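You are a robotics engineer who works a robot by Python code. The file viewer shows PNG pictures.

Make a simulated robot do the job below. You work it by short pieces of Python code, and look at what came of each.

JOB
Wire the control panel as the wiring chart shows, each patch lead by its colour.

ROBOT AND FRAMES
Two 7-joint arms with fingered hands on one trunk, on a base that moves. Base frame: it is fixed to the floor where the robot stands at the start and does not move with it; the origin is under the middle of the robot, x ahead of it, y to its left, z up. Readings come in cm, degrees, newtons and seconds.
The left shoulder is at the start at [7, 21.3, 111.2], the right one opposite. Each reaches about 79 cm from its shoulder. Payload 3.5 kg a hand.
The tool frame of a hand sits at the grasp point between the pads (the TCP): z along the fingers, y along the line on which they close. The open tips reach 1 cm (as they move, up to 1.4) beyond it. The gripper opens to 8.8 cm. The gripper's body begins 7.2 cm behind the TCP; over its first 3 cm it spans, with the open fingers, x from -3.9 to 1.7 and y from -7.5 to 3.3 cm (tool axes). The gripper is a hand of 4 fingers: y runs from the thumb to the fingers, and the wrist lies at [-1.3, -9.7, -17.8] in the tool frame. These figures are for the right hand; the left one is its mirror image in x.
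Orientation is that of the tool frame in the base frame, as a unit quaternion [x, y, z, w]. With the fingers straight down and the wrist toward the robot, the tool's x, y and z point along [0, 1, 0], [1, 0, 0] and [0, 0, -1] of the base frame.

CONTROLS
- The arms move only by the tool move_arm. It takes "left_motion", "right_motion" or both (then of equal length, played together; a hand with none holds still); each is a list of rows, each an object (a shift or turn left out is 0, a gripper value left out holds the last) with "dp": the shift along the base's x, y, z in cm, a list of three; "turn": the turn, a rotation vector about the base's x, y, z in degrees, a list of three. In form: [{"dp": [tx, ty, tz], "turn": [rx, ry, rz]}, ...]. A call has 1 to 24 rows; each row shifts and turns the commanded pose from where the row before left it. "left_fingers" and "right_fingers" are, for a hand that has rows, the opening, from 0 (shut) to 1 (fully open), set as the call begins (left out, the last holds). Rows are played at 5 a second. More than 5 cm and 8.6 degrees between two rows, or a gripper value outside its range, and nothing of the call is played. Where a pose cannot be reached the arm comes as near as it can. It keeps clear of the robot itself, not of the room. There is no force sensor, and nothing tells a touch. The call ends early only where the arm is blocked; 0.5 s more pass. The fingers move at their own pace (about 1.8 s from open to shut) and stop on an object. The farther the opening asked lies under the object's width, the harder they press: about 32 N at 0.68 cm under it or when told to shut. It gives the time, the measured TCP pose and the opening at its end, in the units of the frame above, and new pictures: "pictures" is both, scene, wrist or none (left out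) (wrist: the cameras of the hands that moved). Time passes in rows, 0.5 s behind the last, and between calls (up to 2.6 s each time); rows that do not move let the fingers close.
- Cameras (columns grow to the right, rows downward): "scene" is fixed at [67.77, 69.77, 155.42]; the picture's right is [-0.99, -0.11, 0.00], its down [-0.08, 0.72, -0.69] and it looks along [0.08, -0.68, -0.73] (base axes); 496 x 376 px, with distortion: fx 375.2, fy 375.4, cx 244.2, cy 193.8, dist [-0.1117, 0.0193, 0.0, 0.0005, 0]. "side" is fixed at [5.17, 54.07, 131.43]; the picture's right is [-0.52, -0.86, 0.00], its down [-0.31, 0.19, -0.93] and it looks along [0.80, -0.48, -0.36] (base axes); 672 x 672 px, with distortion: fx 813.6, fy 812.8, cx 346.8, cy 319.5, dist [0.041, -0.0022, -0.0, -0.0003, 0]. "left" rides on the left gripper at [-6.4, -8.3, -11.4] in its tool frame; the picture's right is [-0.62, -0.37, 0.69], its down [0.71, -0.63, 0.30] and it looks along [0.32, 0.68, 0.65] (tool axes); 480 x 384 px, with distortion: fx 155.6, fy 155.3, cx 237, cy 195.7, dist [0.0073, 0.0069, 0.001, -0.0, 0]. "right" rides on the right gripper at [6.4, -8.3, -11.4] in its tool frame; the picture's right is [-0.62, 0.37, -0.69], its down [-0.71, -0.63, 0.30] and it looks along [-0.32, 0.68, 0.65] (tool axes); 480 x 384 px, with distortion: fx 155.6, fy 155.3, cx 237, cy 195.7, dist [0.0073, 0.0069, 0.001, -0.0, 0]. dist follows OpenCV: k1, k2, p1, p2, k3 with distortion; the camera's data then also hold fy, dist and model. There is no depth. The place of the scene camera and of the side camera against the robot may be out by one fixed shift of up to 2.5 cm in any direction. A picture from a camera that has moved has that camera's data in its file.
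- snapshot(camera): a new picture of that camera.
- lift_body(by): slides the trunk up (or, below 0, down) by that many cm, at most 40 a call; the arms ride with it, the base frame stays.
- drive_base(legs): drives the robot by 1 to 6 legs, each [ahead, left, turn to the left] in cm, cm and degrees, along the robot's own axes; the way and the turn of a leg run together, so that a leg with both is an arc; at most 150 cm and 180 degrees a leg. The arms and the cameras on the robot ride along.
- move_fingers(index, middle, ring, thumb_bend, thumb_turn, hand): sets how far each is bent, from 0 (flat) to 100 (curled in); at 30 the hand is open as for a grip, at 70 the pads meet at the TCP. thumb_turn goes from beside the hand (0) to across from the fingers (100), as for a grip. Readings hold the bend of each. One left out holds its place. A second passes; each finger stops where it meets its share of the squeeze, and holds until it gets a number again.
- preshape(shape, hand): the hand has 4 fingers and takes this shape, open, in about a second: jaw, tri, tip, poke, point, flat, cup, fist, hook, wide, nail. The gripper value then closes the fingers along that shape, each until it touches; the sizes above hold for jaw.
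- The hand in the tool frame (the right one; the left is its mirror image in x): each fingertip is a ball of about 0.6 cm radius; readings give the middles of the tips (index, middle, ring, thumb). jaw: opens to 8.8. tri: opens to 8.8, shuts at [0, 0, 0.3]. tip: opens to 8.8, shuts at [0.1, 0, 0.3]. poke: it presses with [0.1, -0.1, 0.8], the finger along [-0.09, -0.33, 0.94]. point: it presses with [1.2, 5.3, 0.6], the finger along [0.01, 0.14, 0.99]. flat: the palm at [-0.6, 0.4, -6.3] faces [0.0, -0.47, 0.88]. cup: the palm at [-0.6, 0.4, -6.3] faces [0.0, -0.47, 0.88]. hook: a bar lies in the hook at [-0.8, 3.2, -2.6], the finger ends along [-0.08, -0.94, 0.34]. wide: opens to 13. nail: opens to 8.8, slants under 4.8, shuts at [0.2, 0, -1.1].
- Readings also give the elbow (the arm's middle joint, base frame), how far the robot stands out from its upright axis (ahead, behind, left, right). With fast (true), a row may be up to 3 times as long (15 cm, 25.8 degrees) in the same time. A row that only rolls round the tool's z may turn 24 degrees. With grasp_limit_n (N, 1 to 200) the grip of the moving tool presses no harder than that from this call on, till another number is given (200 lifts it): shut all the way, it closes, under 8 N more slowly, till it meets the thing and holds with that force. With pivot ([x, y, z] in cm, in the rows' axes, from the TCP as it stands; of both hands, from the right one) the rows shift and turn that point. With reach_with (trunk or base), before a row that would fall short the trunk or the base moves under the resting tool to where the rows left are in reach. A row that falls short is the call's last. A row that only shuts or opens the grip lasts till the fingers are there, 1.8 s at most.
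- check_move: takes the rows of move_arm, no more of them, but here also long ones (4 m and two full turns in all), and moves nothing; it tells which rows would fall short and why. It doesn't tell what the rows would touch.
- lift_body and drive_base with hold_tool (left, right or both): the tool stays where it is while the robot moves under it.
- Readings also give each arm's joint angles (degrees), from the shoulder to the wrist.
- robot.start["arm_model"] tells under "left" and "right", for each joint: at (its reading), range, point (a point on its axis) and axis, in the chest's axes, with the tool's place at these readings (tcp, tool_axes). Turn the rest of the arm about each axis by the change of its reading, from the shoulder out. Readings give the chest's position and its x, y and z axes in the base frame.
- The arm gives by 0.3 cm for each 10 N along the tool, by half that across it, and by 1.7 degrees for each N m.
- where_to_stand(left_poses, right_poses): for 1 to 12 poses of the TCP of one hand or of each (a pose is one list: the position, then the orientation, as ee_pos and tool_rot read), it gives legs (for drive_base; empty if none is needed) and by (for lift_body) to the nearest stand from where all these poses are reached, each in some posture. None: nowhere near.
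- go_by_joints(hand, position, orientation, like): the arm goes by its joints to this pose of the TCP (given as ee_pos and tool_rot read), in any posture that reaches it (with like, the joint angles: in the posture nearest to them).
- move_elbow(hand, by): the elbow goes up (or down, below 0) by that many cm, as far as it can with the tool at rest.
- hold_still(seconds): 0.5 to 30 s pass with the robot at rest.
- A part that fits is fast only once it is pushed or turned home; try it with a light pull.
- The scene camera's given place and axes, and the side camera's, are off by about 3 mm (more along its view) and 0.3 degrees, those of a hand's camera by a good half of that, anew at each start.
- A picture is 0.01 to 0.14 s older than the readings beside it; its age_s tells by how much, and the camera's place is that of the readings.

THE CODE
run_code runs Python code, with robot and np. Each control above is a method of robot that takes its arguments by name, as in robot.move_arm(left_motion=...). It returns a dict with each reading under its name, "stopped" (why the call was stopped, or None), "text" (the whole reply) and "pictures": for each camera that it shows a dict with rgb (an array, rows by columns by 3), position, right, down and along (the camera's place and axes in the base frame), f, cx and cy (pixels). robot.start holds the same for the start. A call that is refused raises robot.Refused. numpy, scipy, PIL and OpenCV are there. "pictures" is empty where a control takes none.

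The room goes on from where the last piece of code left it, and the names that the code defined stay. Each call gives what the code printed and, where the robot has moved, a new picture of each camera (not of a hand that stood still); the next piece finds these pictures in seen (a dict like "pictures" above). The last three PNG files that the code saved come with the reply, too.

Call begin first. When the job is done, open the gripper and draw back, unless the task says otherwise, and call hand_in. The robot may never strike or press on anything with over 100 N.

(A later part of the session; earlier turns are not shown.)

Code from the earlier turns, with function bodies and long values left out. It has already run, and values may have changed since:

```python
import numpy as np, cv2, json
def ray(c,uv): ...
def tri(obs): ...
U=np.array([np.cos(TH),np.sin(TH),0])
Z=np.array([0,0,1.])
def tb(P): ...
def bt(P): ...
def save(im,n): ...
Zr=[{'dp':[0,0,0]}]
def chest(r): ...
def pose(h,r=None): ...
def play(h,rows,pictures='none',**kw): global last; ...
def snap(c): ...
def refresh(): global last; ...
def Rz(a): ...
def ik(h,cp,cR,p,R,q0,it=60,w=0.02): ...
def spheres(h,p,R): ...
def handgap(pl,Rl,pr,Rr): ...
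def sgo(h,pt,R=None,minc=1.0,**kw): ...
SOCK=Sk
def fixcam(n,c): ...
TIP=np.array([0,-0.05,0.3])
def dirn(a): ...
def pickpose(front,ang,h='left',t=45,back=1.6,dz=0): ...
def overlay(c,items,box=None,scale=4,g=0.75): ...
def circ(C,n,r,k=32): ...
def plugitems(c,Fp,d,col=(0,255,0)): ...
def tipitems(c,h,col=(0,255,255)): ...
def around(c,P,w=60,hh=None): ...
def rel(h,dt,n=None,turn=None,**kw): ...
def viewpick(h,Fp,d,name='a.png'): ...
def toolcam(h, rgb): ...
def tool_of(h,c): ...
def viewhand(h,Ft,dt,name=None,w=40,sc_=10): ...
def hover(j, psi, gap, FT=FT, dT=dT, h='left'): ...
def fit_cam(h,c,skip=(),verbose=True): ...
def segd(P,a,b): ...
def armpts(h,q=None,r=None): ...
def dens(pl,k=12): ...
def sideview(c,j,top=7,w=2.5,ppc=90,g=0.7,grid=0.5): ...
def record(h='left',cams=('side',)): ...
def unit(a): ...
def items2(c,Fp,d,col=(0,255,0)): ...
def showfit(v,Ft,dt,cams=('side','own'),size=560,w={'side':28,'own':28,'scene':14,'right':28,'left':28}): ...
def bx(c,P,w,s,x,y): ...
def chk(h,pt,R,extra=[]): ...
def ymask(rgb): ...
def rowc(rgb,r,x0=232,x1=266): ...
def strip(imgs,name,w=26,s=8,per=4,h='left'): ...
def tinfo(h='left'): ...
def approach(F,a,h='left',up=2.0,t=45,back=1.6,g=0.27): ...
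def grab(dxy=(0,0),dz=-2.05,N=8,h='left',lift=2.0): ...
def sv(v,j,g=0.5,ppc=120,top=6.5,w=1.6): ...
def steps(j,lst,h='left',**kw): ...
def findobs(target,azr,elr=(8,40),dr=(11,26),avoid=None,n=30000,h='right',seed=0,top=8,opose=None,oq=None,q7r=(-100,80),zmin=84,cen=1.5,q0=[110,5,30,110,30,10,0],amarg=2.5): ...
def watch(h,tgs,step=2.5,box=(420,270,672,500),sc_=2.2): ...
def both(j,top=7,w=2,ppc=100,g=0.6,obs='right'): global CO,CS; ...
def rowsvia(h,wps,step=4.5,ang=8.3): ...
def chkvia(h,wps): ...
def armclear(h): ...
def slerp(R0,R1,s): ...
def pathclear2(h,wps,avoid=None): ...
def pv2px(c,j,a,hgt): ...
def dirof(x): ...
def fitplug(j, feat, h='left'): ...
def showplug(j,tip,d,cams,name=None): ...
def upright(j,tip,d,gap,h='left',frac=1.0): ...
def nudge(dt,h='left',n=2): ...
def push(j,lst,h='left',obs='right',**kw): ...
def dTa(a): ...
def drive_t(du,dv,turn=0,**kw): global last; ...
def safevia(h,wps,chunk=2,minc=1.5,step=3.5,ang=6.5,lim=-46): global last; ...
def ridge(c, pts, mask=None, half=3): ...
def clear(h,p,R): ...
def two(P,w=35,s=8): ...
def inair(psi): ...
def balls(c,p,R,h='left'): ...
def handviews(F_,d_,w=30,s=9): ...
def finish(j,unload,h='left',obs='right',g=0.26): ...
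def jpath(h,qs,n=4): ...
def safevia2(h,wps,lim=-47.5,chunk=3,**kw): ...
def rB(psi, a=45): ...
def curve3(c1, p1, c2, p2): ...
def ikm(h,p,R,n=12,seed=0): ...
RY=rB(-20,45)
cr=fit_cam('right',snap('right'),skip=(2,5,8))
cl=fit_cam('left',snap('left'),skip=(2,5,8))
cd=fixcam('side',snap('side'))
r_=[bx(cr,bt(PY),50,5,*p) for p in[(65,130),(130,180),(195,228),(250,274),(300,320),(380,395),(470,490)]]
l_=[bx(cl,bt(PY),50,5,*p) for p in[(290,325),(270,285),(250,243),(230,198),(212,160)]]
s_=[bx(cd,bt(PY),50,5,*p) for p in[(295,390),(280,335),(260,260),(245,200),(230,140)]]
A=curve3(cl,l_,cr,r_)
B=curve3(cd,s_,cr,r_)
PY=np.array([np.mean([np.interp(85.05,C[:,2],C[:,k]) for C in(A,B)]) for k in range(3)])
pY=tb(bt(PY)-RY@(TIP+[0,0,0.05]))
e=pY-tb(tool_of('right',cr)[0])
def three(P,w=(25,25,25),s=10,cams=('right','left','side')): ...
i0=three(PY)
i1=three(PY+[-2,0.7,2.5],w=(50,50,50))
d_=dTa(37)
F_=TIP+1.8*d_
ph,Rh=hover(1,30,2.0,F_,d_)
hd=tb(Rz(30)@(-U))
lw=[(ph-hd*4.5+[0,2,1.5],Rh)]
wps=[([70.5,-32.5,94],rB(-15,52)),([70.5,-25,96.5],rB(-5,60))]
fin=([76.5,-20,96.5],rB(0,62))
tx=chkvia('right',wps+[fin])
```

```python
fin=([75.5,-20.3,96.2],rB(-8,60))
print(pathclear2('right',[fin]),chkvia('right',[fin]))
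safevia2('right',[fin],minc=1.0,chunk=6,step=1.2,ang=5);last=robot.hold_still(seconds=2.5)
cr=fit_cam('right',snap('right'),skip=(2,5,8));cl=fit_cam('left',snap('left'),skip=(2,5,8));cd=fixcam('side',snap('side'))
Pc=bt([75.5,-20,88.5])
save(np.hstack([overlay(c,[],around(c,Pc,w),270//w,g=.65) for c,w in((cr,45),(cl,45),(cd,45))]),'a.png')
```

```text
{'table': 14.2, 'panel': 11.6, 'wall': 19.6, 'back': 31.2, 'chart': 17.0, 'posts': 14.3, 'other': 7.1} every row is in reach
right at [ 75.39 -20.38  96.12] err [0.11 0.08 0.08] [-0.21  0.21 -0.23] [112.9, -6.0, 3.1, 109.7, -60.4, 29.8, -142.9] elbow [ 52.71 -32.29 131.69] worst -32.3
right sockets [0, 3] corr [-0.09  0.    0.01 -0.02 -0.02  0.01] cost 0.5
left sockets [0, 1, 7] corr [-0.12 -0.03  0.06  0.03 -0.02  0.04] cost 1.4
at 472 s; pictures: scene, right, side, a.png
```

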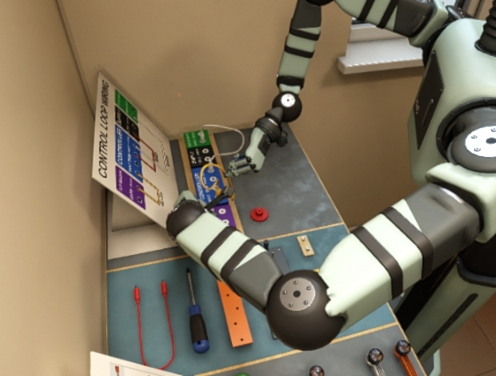

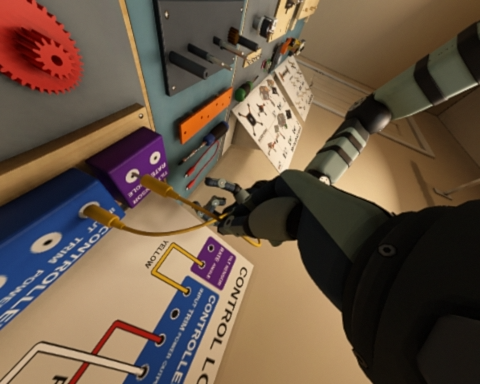

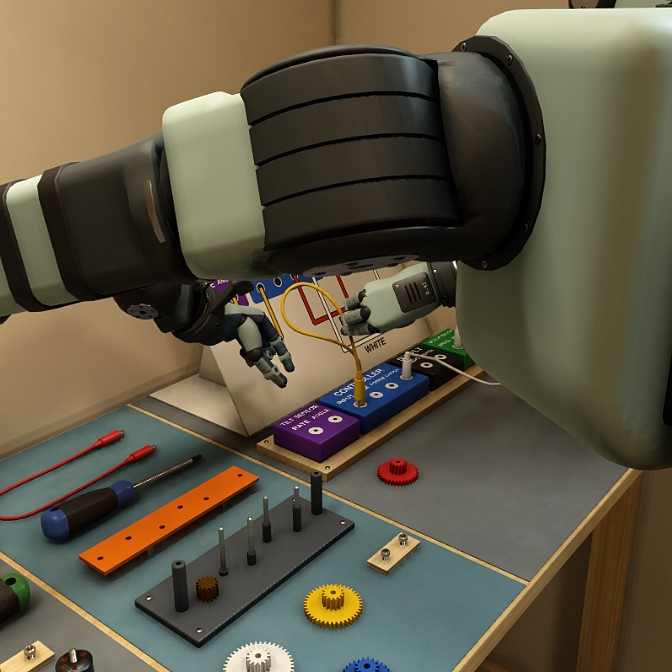

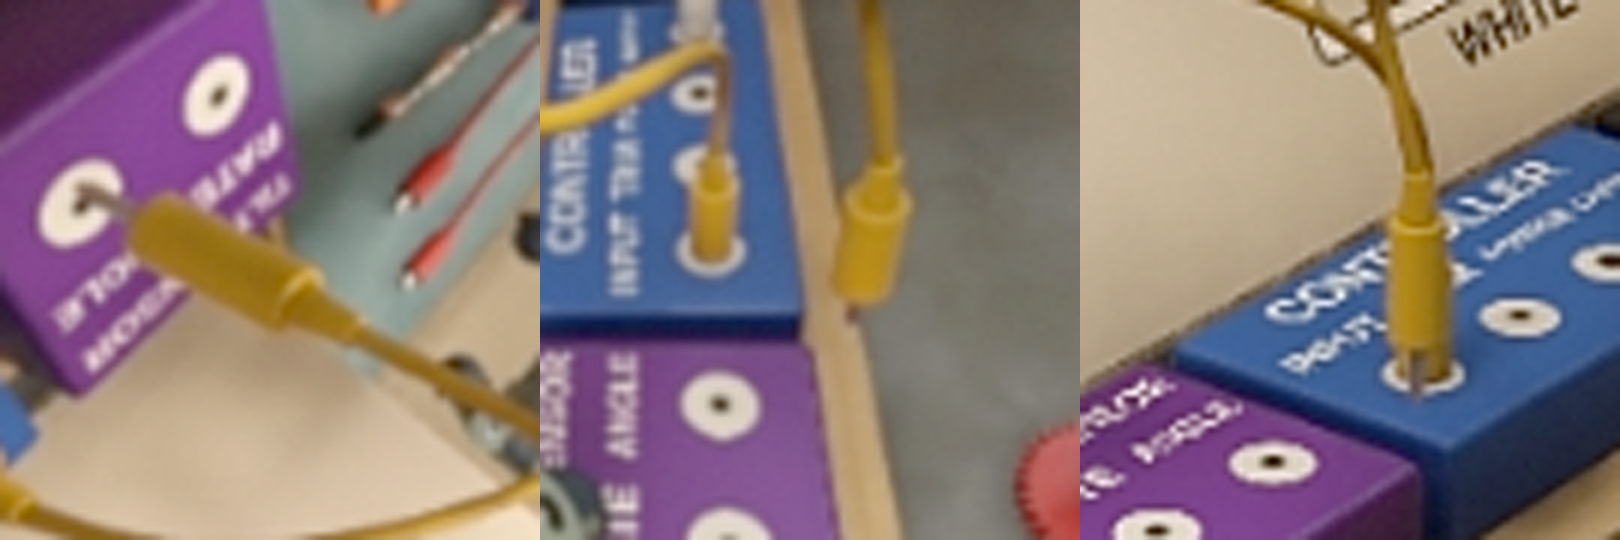

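```python
top,e=tri([(cr,bx(cr,Pc,45,6,356,328)),(cl,bx(cl,Pc,45,6,347,163)),(cd,bx(cd,Pc,45,6,338,172))]);print(tb(top),e)
tp,e=tri([(cr,bx(cr,Pc,45,6,80,188)),(cl,bx(cl,Pc,45,6,311,321)),(cd,bx(cd,Pc,45,6,337,398))]);print(tb(tp),e,np.linalg.norm(top-tp))
cs=fixcam('scene',snap('scene'));Pl=bt([78,-20,96])
save(np.hstack([overlay(cl,[],(0,0,480,384),1.5625,g=.7),overlay(cd,[],around(cd,Pl,75),4,g=.7),overlay(cs,[],around(cs,Pl,30),10,g=.7)[:,:400]]),'a.png');print(around(cd,Pl,75),around(cs,Pl,30))
```

```text
[ 74.37 -20.68  90.74] [0.03, 0.01, 0.02]
[ 74.41 -20.75  85.83] [0.0, 0.0, 0.0] 4.9117364470403
(256, 248, 406, 398) (186, 145, 246, 205)
at 472 s; pictures: a.png
```

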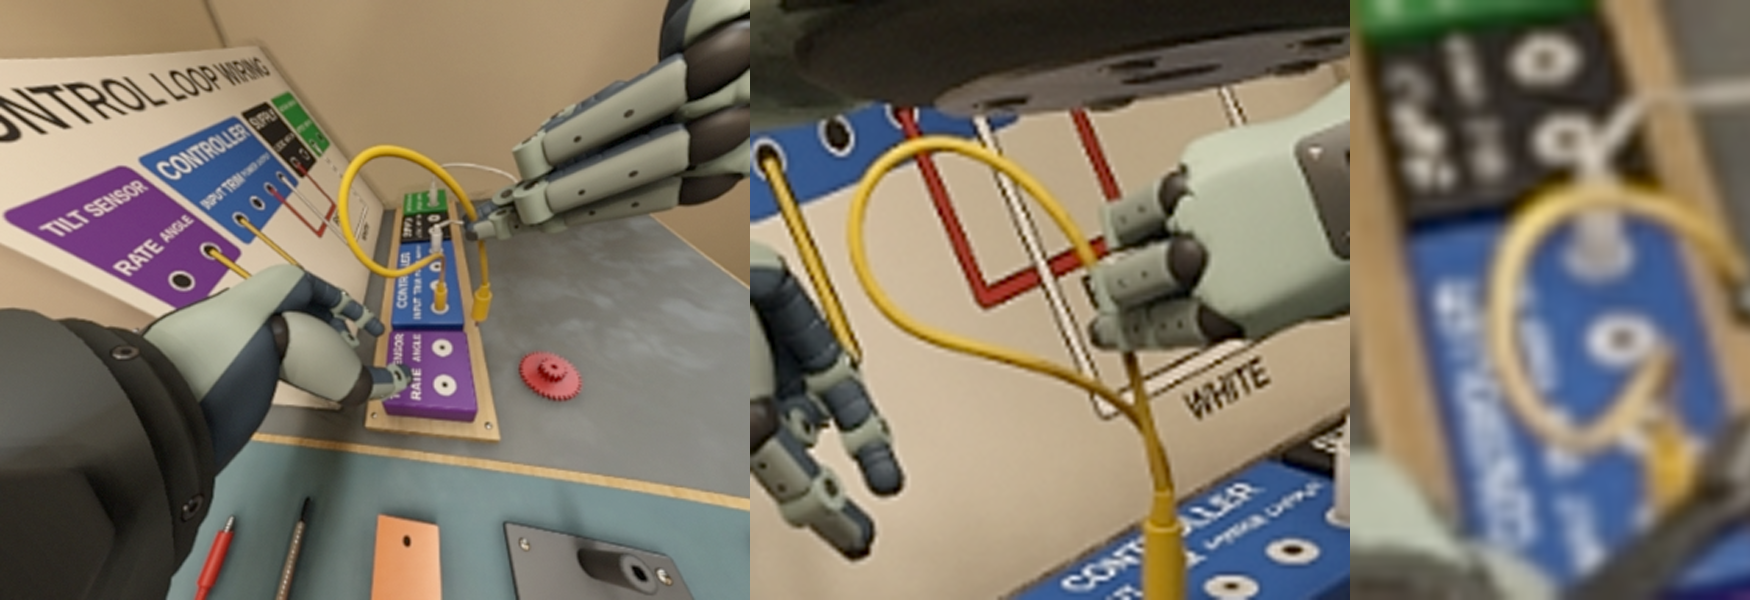

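```python
sA=[bx(cd,Pl,75,4,x-750,y) for x,y in[(1140,425),(1100,385),(1030,360),(950,345),(890,310),(858,250),(868,185),(915,148),(980,150),(1040,192),(1090,255)]]
lA=[((x+.5)/1.5625-.5,(y+.5)/1.5625-.5) for x,y in[(441,272),(441,256),(420,265),(395,274),(370,266),(348,235),(343,195),(355,162),(385,150),(420,158),(450,182),(472,212)]]
def curve3m(c1,p1,c2,p2):
    # monotone matching
    P2=dens(p2,20);R2=[ray(c2,u) for u in P2];E=[]
    for u in p1:
        o,d=ray(c1,u);E.append([abs((o2-o)@unit(np.cross(d,d2))) for o2,d2 in R2])
    E=np.array(E)+1.0*np.abs(np.linspace(0,1,len(p1))[:,None]-np.linspace(0,1,len(P2))[None]);ks=E.argmin(1)
    return np.array([np.r_[tb(tri([(c1,u),(c2,P2[k])])[0]),tri([(c1,u),(c2,P2[k])])[1][0]] for u,k in zip(p1,ks)])
YLoop=curve3m(cd,sA,cl,lA);print(YLoop)
TOP=np.r_[(tb(top)+tb(tp))[:2]/2,tb(top)[2]+0.04];LP=dens(YLoop[:,:3],5)
def inair(psi,a=37,back=1.8):
    d_=dTa(a);ph,Rh=hover(1,psi,0,TIP+back*d_,d_);return ph+TOP-[0,0,5]-tb(SOCK[1]),Rh
for a in(37,44):
  for psi in(15,30,45,60,75):
    ph,Rh=inair(psi,a);c,r=spheres('left',bt(ph),Rh);c2,r2=spheres('left',bt(hover(1,psi,-1.4,TIP+1.8*dTa(a),dTa(a))[0]),Rh)
    print(a,psi,handgap(bt(ph),Rh,*pose('right')),(np.linalg.norm(c[:,None]-LP[None],axis=2)-r[:,None]).min().round(1),(np.linalg.norm(c2[:,None]-LP[None],axis=2)-r2[:,None]).min().round(1))
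```

```text
[[ 77.32 -23.39  91.13   0.02]
 [ 77.43 -21.53  92.94   0.06]
 [ 78.11 -19.17  94.38   0.  ]
 [ 79.74 -17.54  94.96   0.  ]
 [ 81.38 -16.88  95.9    0.07]
 [ 81.28 -15.42  98.13   0.01]
 [ 81.62 -16.28  99.77   0.  ]
 [ 79.64 -16.08 101.35   0.  ]
 [ 79.8  -19.04 100.48   0.  ]
 [ 78.15 -19.71  99.39   0.01]
 [ 76.66 -20.13  97.67   0.02]]
37 15 0.7 -1.6 1.3
37 30 0.7 -2.2 1.7
37 45 0.6 -1.0 2.0
37 60 0.8 -0.4 2.2
37 75 0.2 0.3 2.6
44 15 1.5 -1.5 2.4
44 30 1.5 -1.3 2.7
44 45 1.4 -0.6 2.9
44 60 1.4 -0.4 3.1
44 75 1.1 0.7 3.6
at 472 s; pictures: none, as the robot has not moved
```

```python
for f in(([73.3,-21.5,95.4],rB(-18,76)),([73.3,-21.5,95.4],rB(-10,74)),([73.3,-21.5,95.4],rB(-25,76))):
    print(pathclear2('right',[f]),chkvia('right',[f]),ik('right',*chest(last),bt(f[0]),f[1],last['right_joint angles'])[0].round())
```

```text
{'table': 9.5, 'panel': 10.9, 'wall': 24.8, 'back': 31.4, 'chart': 17.0, 'posts': 13.4, 'other': 7.2} right hand would fall short: row 1 (row 1: joint 5, 7 at its end (1 is at the shoulder); short by 0.5 cm and 3.0 degrees; another posture of the arm r [  96.   -3.    3.  111.  -84.   46. -172.]
{'table': 10.0, 'panel': 10.9, 'wall': 24.7, 'back': 31.4, 'chart': 17.0, 'posts': 13.9, 'other': 7.2} every row is in reach [  99.    4.    6.  110.  -75.   32. -172.]
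{'table': 9.5, 'panel': 10.9, 'wall': 24.8, 'back': 31.4, 'chart': 17.0, 'posts': 13.0, 'other': 7.2} right hand would fall short: row 2 (row 2: joint 5, 7 at its end (1 is at the shoulder); short by 0.5 cm and 4.0 degrees; another posture of the arm r [  94.   -6.    5.  112.  -84.   57. -172.]
at 472 s; pictures: scene, side
```

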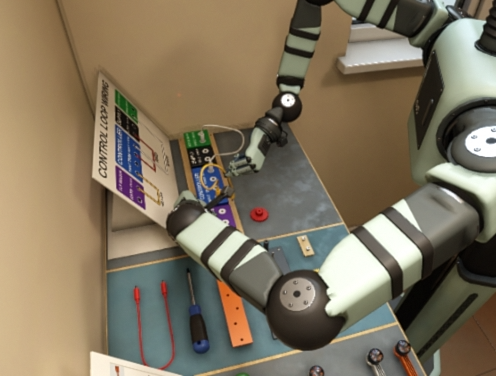

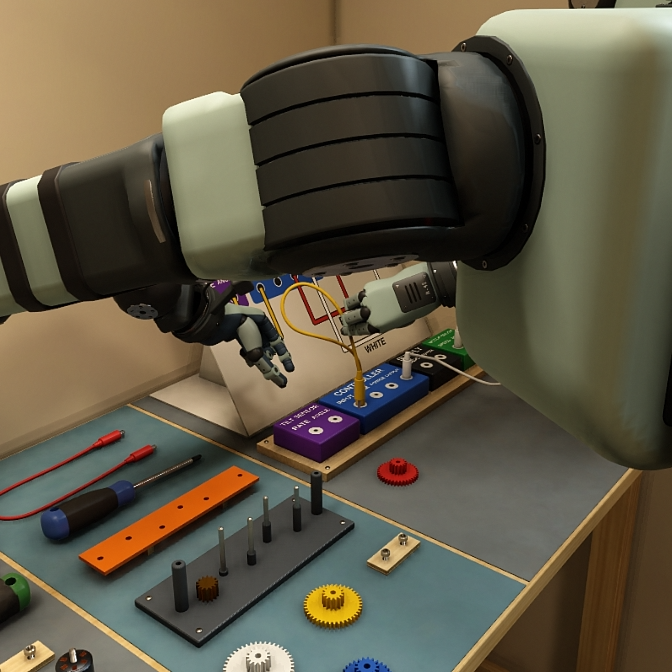

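```python
f=([73.8,-21.8,95.3],rB(-6,71));print(chkvia('right',[f]))
safevia2('right',[f],minc=1.0,chunk=6,step=1.0,ang=3);last=robot.hold_still(seconds=2.5)
cr=fit_cam('right',snap('right'),skip=(2,5,8));cl=fit_cam('left',snap('left'),skip=(2,5,8));cd=fixcam('side',snap('side'))
Pc=bt([73.5,-22,87.5])
save(np.hstack([overlay(c,[],around(c,Pc,w),270//w,g=.65) for c,w in((cr,45),(cl,45),(cd,45))]),'a.png')
save(np.hstack([overlay(cl,[],(0,0,480,384),1.5625,g=.7),overlay(cd,[],around(cd,Pl,75),4,g=.7)]),'b.png')
```

```text
every row is in reach
right at [ 73.93 -21.79  95.25] err [-0.13 -0.01  0.05] [ 0.24 -0.02 -0.14] [102.7, 1.1, 1.8, 108.7, -74.2, 28.5, -167.4] elbow [ 51.74 -36.17 126.47] worst -36.2
right sockets [0, 3] corr [ 0.08 -0.03  0.13 -0.02  0.05  0.03] cost 1.5
left sockets [0, 1, 7] corr [-0.12 -0.04  0.07  0.02 -0.02  0.04] cost 1.3
at 476 s; pictures: scene, right, side, a.png, b.png
```

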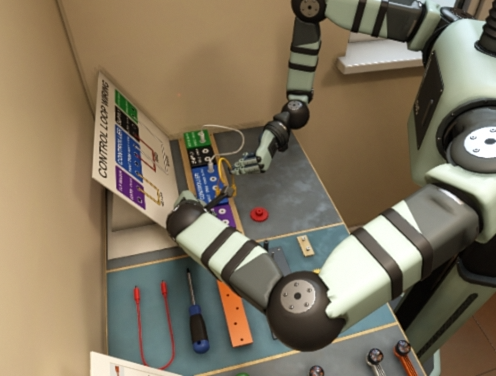

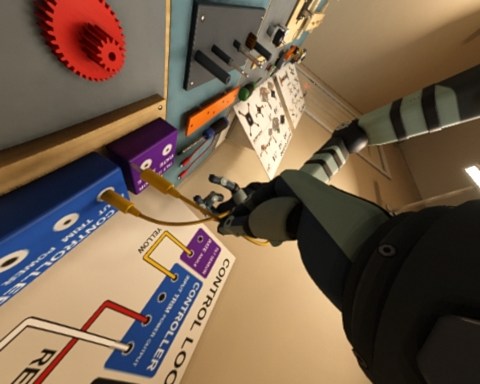

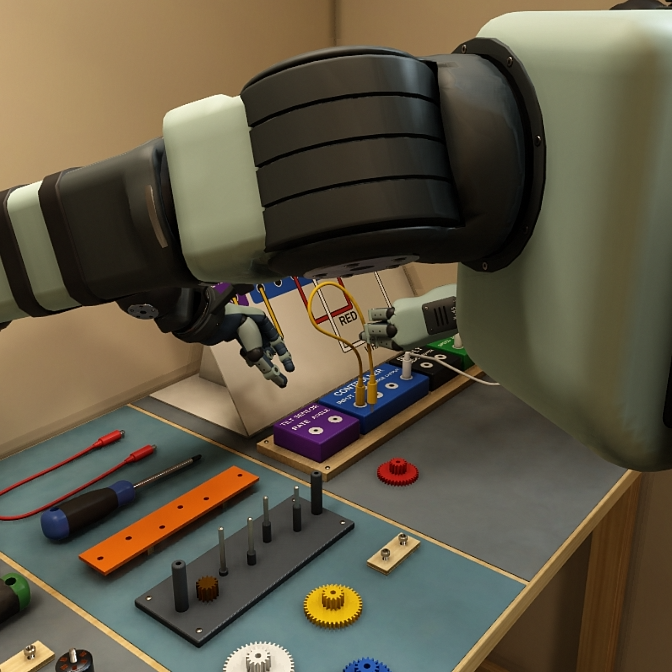

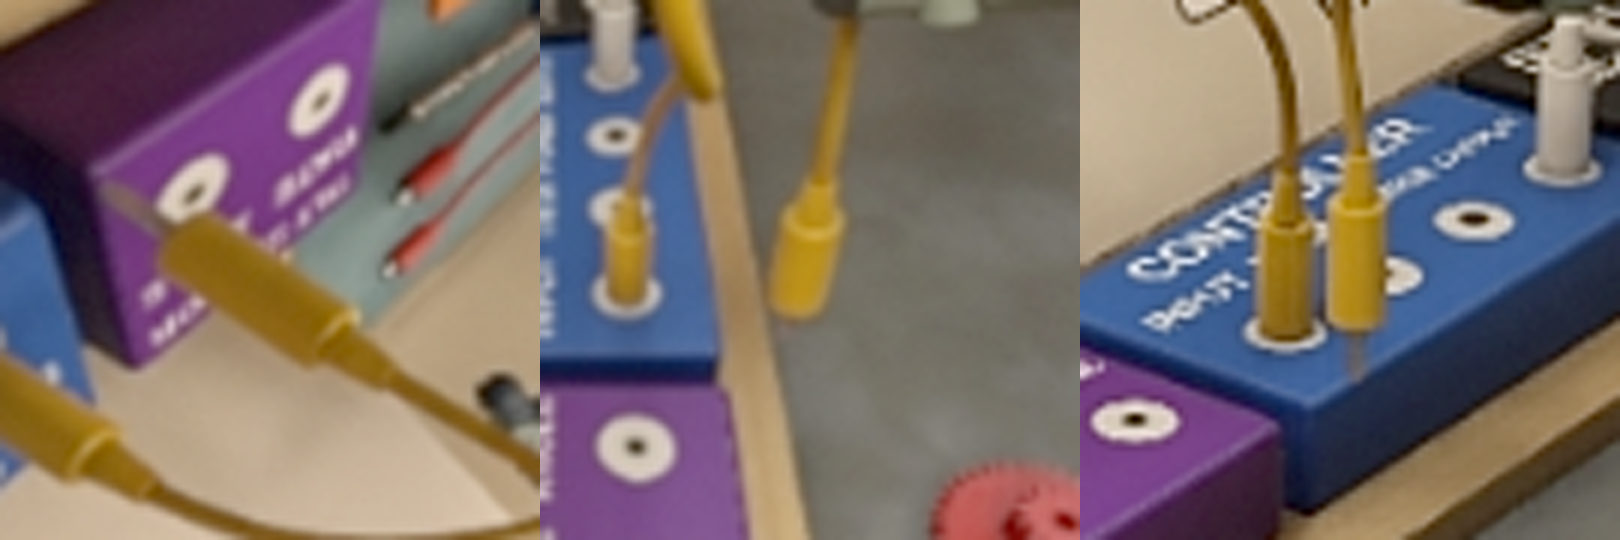

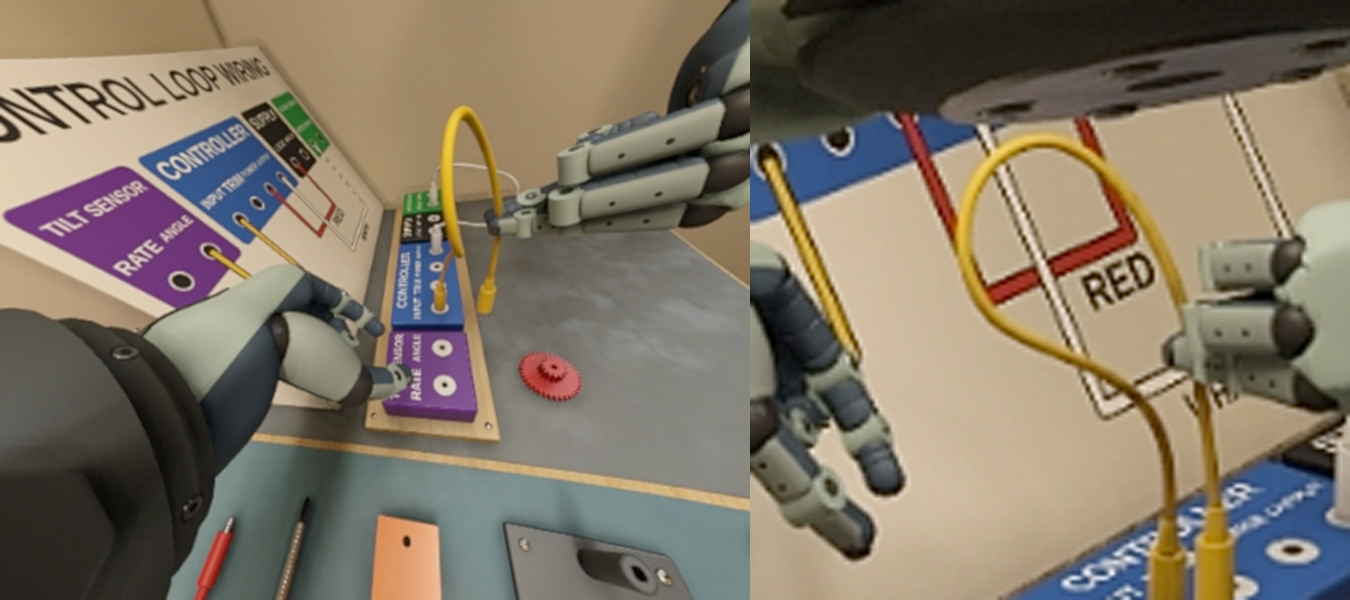

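```python
top,e=tri([(cr,bx(cr,Pc,45,6,388,376)),(cl,bx(cl,Pc,45,6,283,188)),(cd,bx(cd,Pc,45,6,276,155))]);print(tb(top),e)
tp,e=tri([(cr,bx(cr,Pc,45,6,104,187)),(cd,bx(cd,Pc,45,6,277,378))]);print(tb(tp),e,np.linalg.norm(top-tp))
sA=[bx(cd,Pl,75,4,x-750,y) for x,y in[(1168,480),(1158,425),(1120,380),(1050,348),(995,318),(965,255),(980,182),(1040,141),(1100,170),(1150,225),(1180,300)]]
lA=[((x+.5)/1.5625-.5,(y+.5)/1.5625-.5) for x,y in[(442,275),(447,260),(453,254),(459,252),(456,240),(448,190),(450,130),(462,110),(480,135),(494,170),(497,210)]]
YLoop=np.array([np.r_[tb(tri([(cd,a),(cl,b)])[0]),tri([(cd,a),(cl,b)])[1][0]] for a,b in zip(sA,lA)]);print(YLoop)
TOP=np.r_[(tb(top)+tb(tp))[:2]/2,tb(top)[2]+0.04];LP=np.vstack([dens(YLoop[:,:3],5),dens([(77.3,-24.7,84),(77.3,-24.7,89)],6)])
for a in(37,42):
  for psi in(15,30,45,60,75):
    ph,Rh=inair(psi,a);c,r=spheres('left',bt(ph),Rh);D=np.linalg.norm(c[:,None]-LP[None],axis=2)-r[:,None]
    print(a,psi,handgap(bt(ph),Rh,*pose('right')),D.min().round(1),np.unravel_index(D.argmin(),D.shape))
```

```text
[ 73.67 -22.23  89.83] [0.04, 0.07, 0.04]
[ 73.65 -22.33  84.94] [0.01, 0.01] 4.890948292969985
[[ 77.08 -24.32  88.88   0.16]
 [ 76.81 -23.5   91.1    0.11]
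 [ 76.64 -21.39  93.27   0.15]
 [ 76.71 -18.39  95.38   0.02]
 [ 77.15 -16.69  96.97   0.28]
 [ 77.59 -15.95  99.27   0.55]
 [ 77.54 -16.37 101.14   0.39]
 [ 77.08 -18.42 101.53   0.05]
 [ 76.12 -19.9  100.37   0.06]
 [ 75.09 -20.85  98.59   0.15]
 [ 74.43 -21.35  96.26   0.21]]
37 15 1.1 -0.3 (np.int64(9), np.int64(1))
37 30 1.0 -0.8 (np.int64(14), np.int64(18))
37 45 0.7 -0.6 (np.int64(13), np.int64(13))
37 60 0.5 -0.4 (np.int64(13), np.int64(14))
37 75 0.2 0.1 (np.int64(7), np.int64(12))
42 15 1.7 -0.5 (np.int64(9), np.int64(1))
42 30 1.5 -0.5 (np.int64(6), np.int64(3))
42 45 1.2 0.0 (np.int64(6), np.int64(3))
42 60 1.0 0.2 (np.int64(13), np.int64(14))
42 75 0.6 0.7 (np.int64(7), np.int64(13))
at 476 s; pictures: none, as the robot has not moved
```

```python
nudge([-0.5,1.3,-0.3],'right',n=4);TOP=TOP+[-0.5,1.3,-0.3]
aG=42;d_=dTa(aG);F_=TIP+1.8*d_
ph,Rh=inair(45,aG);hd=tb(Rz(45)@(-U))
lw=[(ph-hd*7+[0,0,0.8],Rh),(ph-hd*2.5,Rh)];print(pathclear2('left',lw),chkvia('left',lw+[(ph,Rh)]))
for w in lw: sgo('left',*w,step=1.5)
last=robot.hold_still(seconds=1.5)
cr=fit_cam('right',snap('right'),skip=(2,5,8));cl=fit_cam('left',snap('left'),skip=(2,5,8));cd=fixcam('side',snap('side'))
Pc=bt(TOP-[0,0,2.5])
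save(np.hstack([overlay(c,items2(c,bt(TOP-[0,0,3.6]),-Z),around(c,Pc,w),270//w,g=.65) for c,w in((cr,45),(cl,30),(cd,30))]),'a.png');print(tb(tool_of('left',cl)[0]),lw[-1][0])
```

```text
{'table': 7.1, 'panel': 3.3, 'wall': 36.5, 'back': 16.7, 'chart': 5.3, 'posts': 7.1, 'other': 3.4} every row is in reach
left at [ 78.36 -15.82  88.72] err [-0.08 -0.1   0.07] [-0.08 -0.24  0.06] q [52.9, 51.3, 103.9, 97.9, 26.2, 2.0, -62.7] elbow [ 72.75  26.16 111.39] gap 2.58
left at [ 74.96 -19.22  88.11] err [ 0.14  0.11 -0.12] [0.18 0.12 0.33] q [51.0, 46.3, 103.4, 100.3, 24.4, 9.3, -62.6] elbow [ 72.33  23.94 109.85] gap 2.58
right sockets [0, 3] corr [ 0.04  0.02  0.14 -0.04  0.04  0.02] cost 1.4
left sockets [3, 4] corr [ 0.05 -0.1  -0.    0.04  0.02 -0.  ] cost 0.8
[ 75.05 -18.95  88.26] [ 75.1  -19.11  87.99]
at 482 s; pictures: scene, right, left, side, a.png
```

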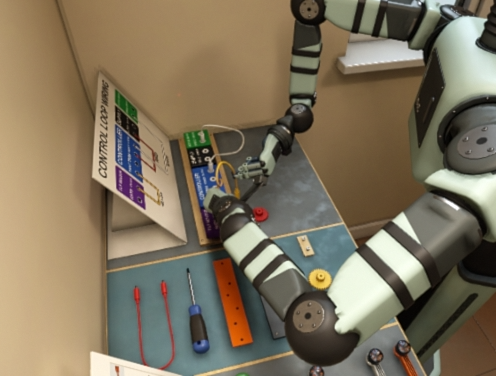

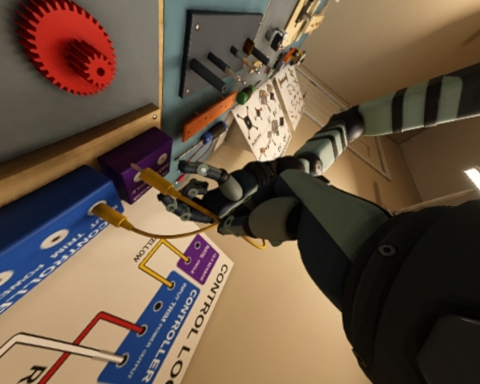

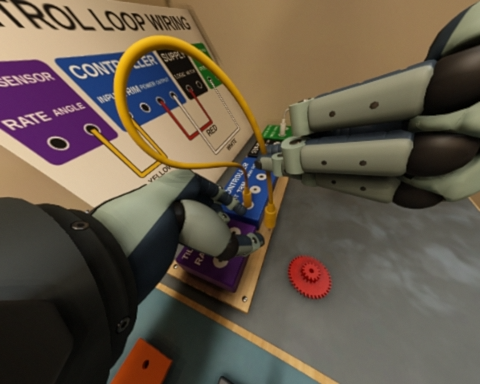

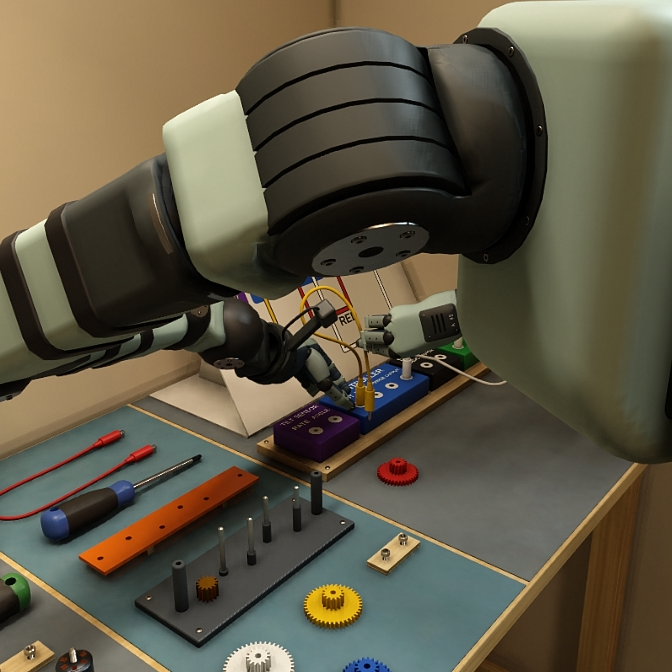

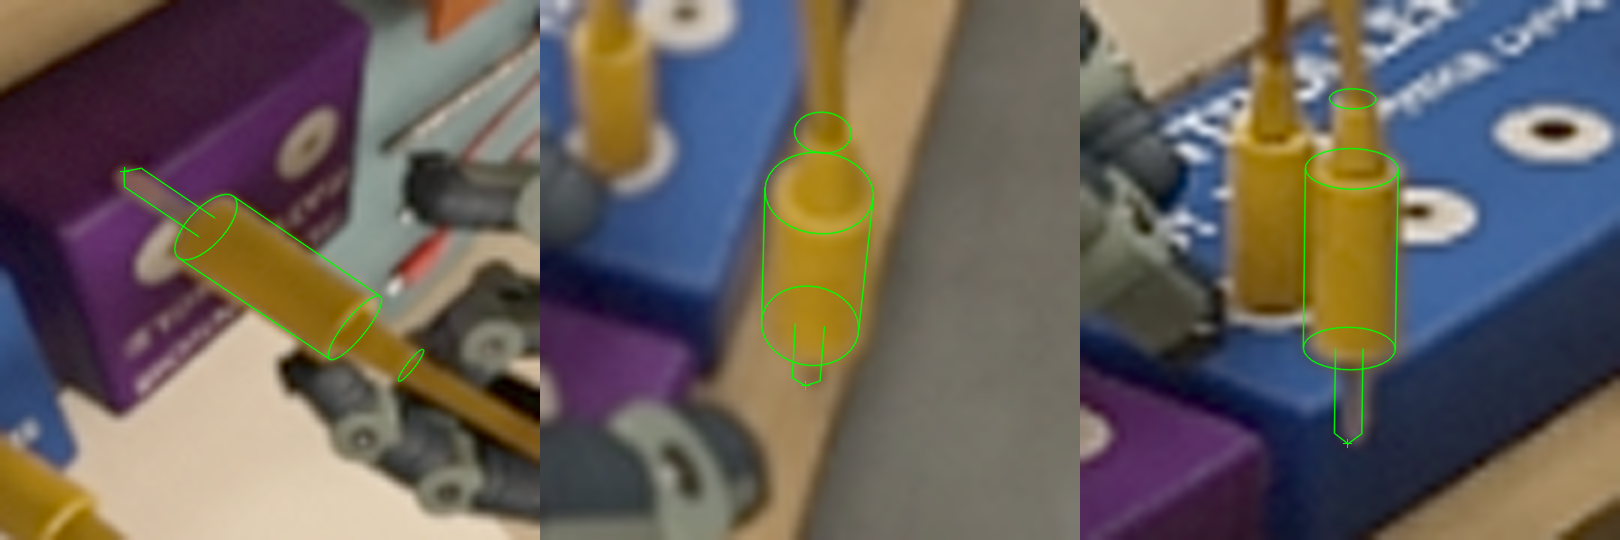

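```python
e=ph-tb(tool_of('left',cl)[0])+0.06*hd;print(e)
nudge(e,n=4);refresh()
def hv(F_,d_,P):
    c=fixcam('right',snap('right'));c2=fixcam('side',snap('side'))
    return np.hstack([handviews(F_,d_,25,10),overlay(c,[],around(c,P,41),6,g=.6)[:492].repeat(1,0),overlay(c2,[],around(c2,P,25),10,g=.6)][0:1]+[cv2.resize(overlay(c,[],around(c,P,42),6,g=.6),(500,500)),overlay(c2,[],around(c2,P,25),10,g=.6)])
save(hv(F_,d_,Pc),'a.png');print(tinfo())
```

```text
[-1.75 -1.97 -0.28]
(484.3, 2.58, [0.02, 1.89, 0.35], [0.01, -2.06, 0.16])
at 484 s; pictures: scene, left, side, a.png
```

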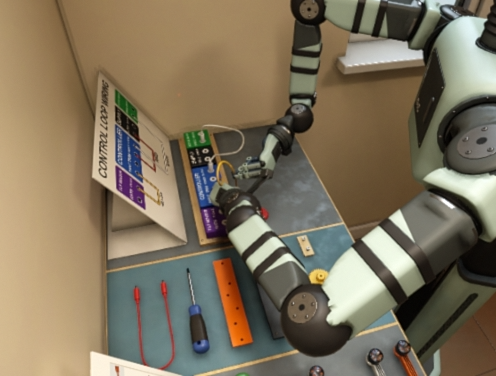

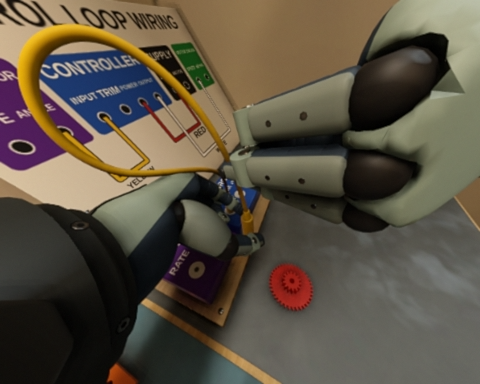

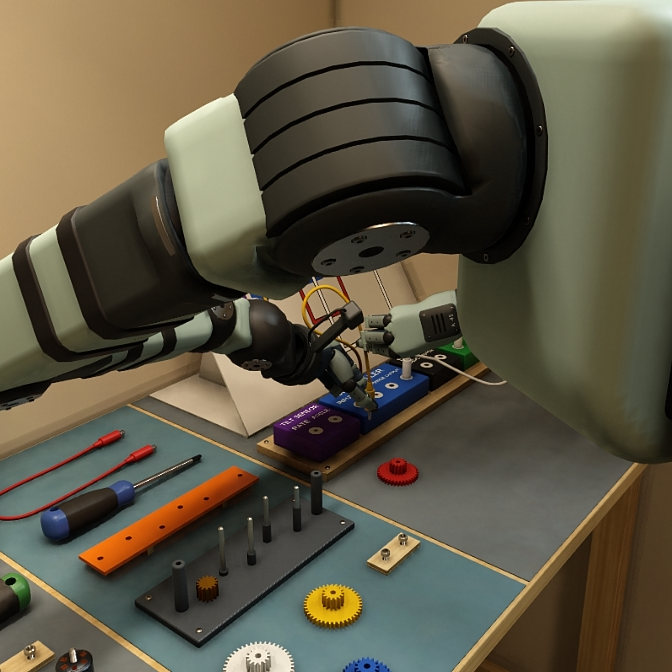

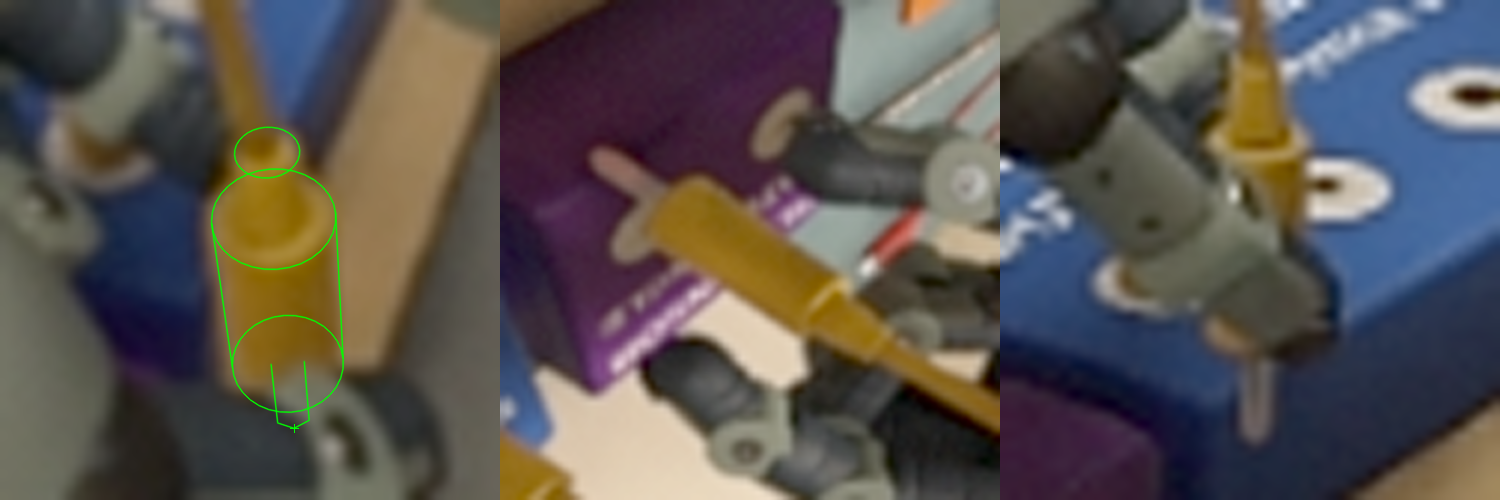

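```python
nudge(-hd*0.1,n=1)
play('left',Zr*10,left_fingers=0,grasp_limit_n=8);print(tinfo())
save(hv(F_,d_,Pc),'a.png')
```

```text
(488.2, 0.63, [-0.04, 0.77, 0.45], [-0.01, -1.22, 0.12])
at 488 s; pictures: scene, left, side, a.png
```

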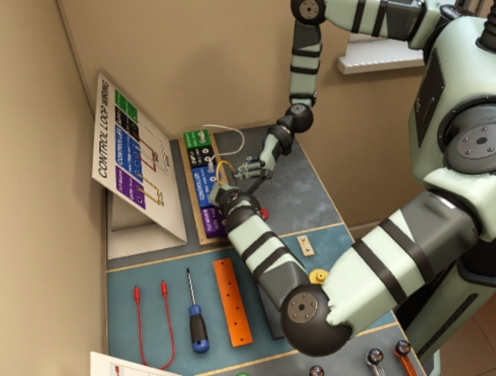

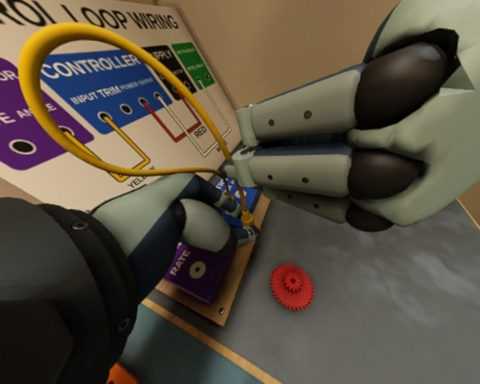

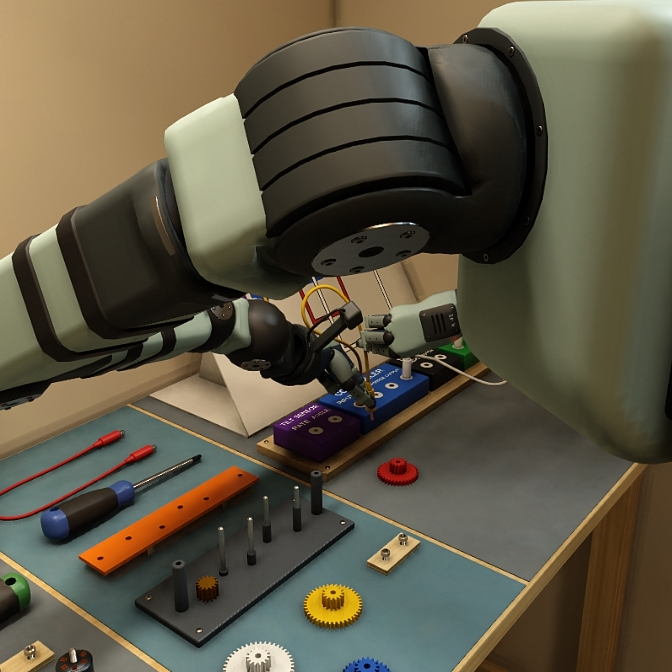

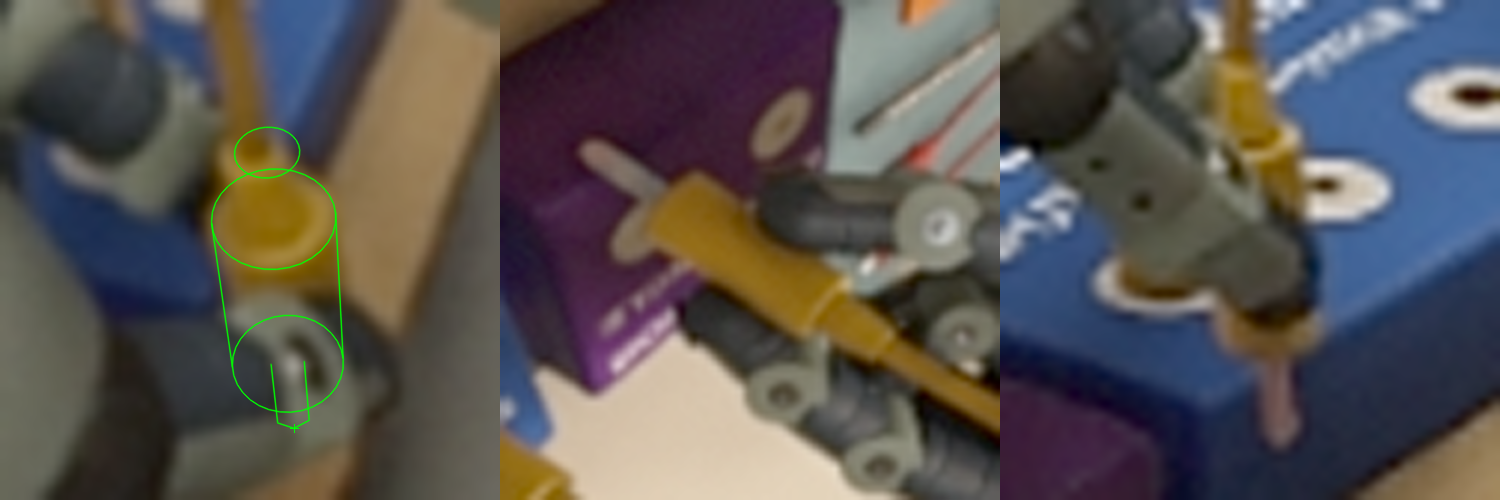

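```python
play('right',Zr*3,right_fingers=0.25)
p,R=pose('right');w=[(tb(p)+[-3.5,-2,-0.5],rB(-4,66)),(tb(p)+[-4.5,-3.5,-2],rB(0,60))];print(pathclear2('right',w));tx=chkvia('right',w);print(tx)
if tx.startswith('every'): safevia2('right',w,minc=0.3,chunk=6,step=1.5,ang=3)
refresh();print(tinfo());save(handviews(F_,d_),'a.png')
```

```text
{'table': 10.5, 'panel': 10.1, 'wall': 19.2, 'back': 33.4, 'chart': 18.3, 'posts': 13.1, 'other': 1.3}
every row is in reach
right at [ 69.9  -22.51  94.59] err [-0.02  0.1   0.01] [-0.09 -0.24  0.03] [104.3, 6.8, 1.0, 115.7, -71.3, 22.0, -170.0] elbow [ 50.18 -38.78 127.3 ] worst -38.8
right at [ 68.69 -23.9   93.1 ] err [ 0.2  -0.01  0.  ] [-0.13 -0.13  0.11] [106.0, 6.7, -2.9, 112.9, -68.5, 14.4, -162.5] elbow [ 50.1  -38.76 128.32] worst -38.8
(493.1, 0.56, [-0.04, 0.77, 0.45], [-0.01, -1.22, 0.12])
at 493 s; pictures: scene, right, side, a.png
```

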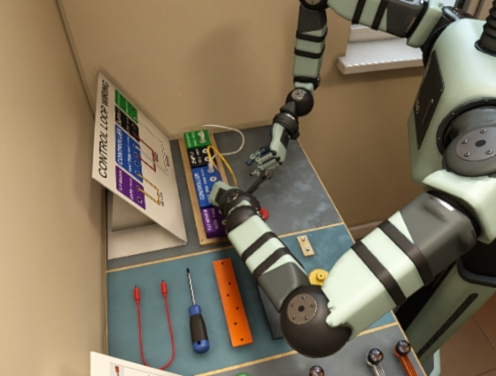

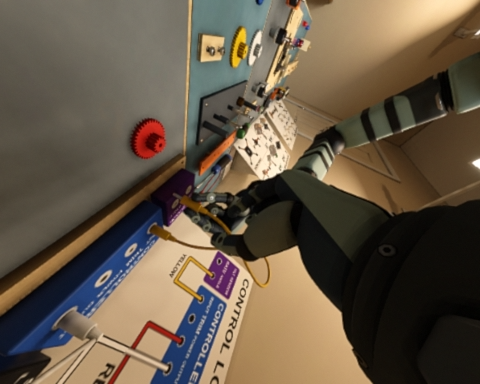

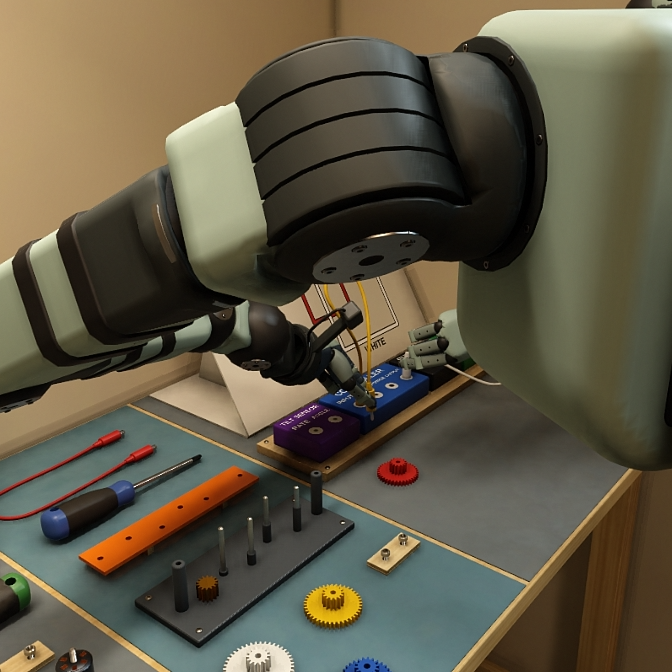

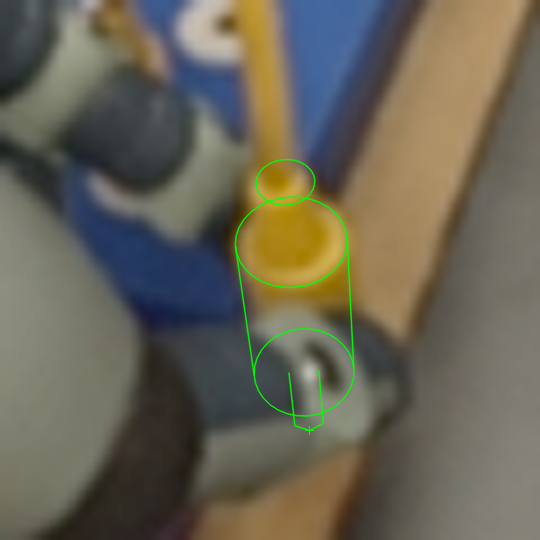

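```python
d1=dTa(36);F1=TIP+np.array([0,-0.1,0])+1.8*d1+0.05*np.array([-d1[2],0,d1[0]])
ph,Rh=hover(1,45,1.3,F1,d1);print(ph,pathclear2('left',[(ph,Rh)]),chkvia('left',[(ph,Rh)]))
nudge([0,0.3,0.7]);sgo('left',ph,Rh,step=1.2,ang=3)
w=[([72,-22.8,91.8],rB(0,60))];print(pathclear2('right',w));tx=chkvia('right',w);print(tx)
play('right',Zr,right_fingers=0.1)
if tx.startswith('every'): safevia2('right',w,minc=1.5,chunk=6,step=1.5,ang=3)
refresh();save(both(1,top=7,w=1.8,ppc=120),'a.png');print(tinfo())
```

```text
[ 77.51 -19.68  88.63] {'table': 6.9, 'panel': 3.2, 'wall': 34.5, 'back': 22.9, 'chart': 7.9, 'posts': 7.3, 'other': 5.0} every row is in reach
left at [ 77.71 -19.65  88.52] err [-0.2  -0.03  0.11] [-0.02  0.1   0.19] q [57.6, 44.6, 101.4, 97.8, 29.6, 11.7, -61.5] elbow [ 73.62  22.3  110.97] gap 0.56
{'table': 9.8, 'panel': 7.6, 'wall': 19.3, 'back': 34.9, 'chart': 17.9, 'posts': 13.4, 'other': 4.8}
every row is in reach
right at [ 72.3  -22.84  91.59] err [-0.3   0.04  0.21] [-0.07 -0.03  0.27] [103.4, 3.4, 0.9, 104.7, -64.3, 16.1, -155.2] elbow [ 51.05 -37.18 126.62] worst -37.2
right sockets [3, 4] corr [ 0.01  0.05  0.11 -0.01  0.03  0.  ] cost 1.1
(498.2, 0.56, [-0.04, 0.77, 0.45], [-0.01, -1.22, 0.12])
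at 498 s; pictures: scene, right, left, side, a.png
```

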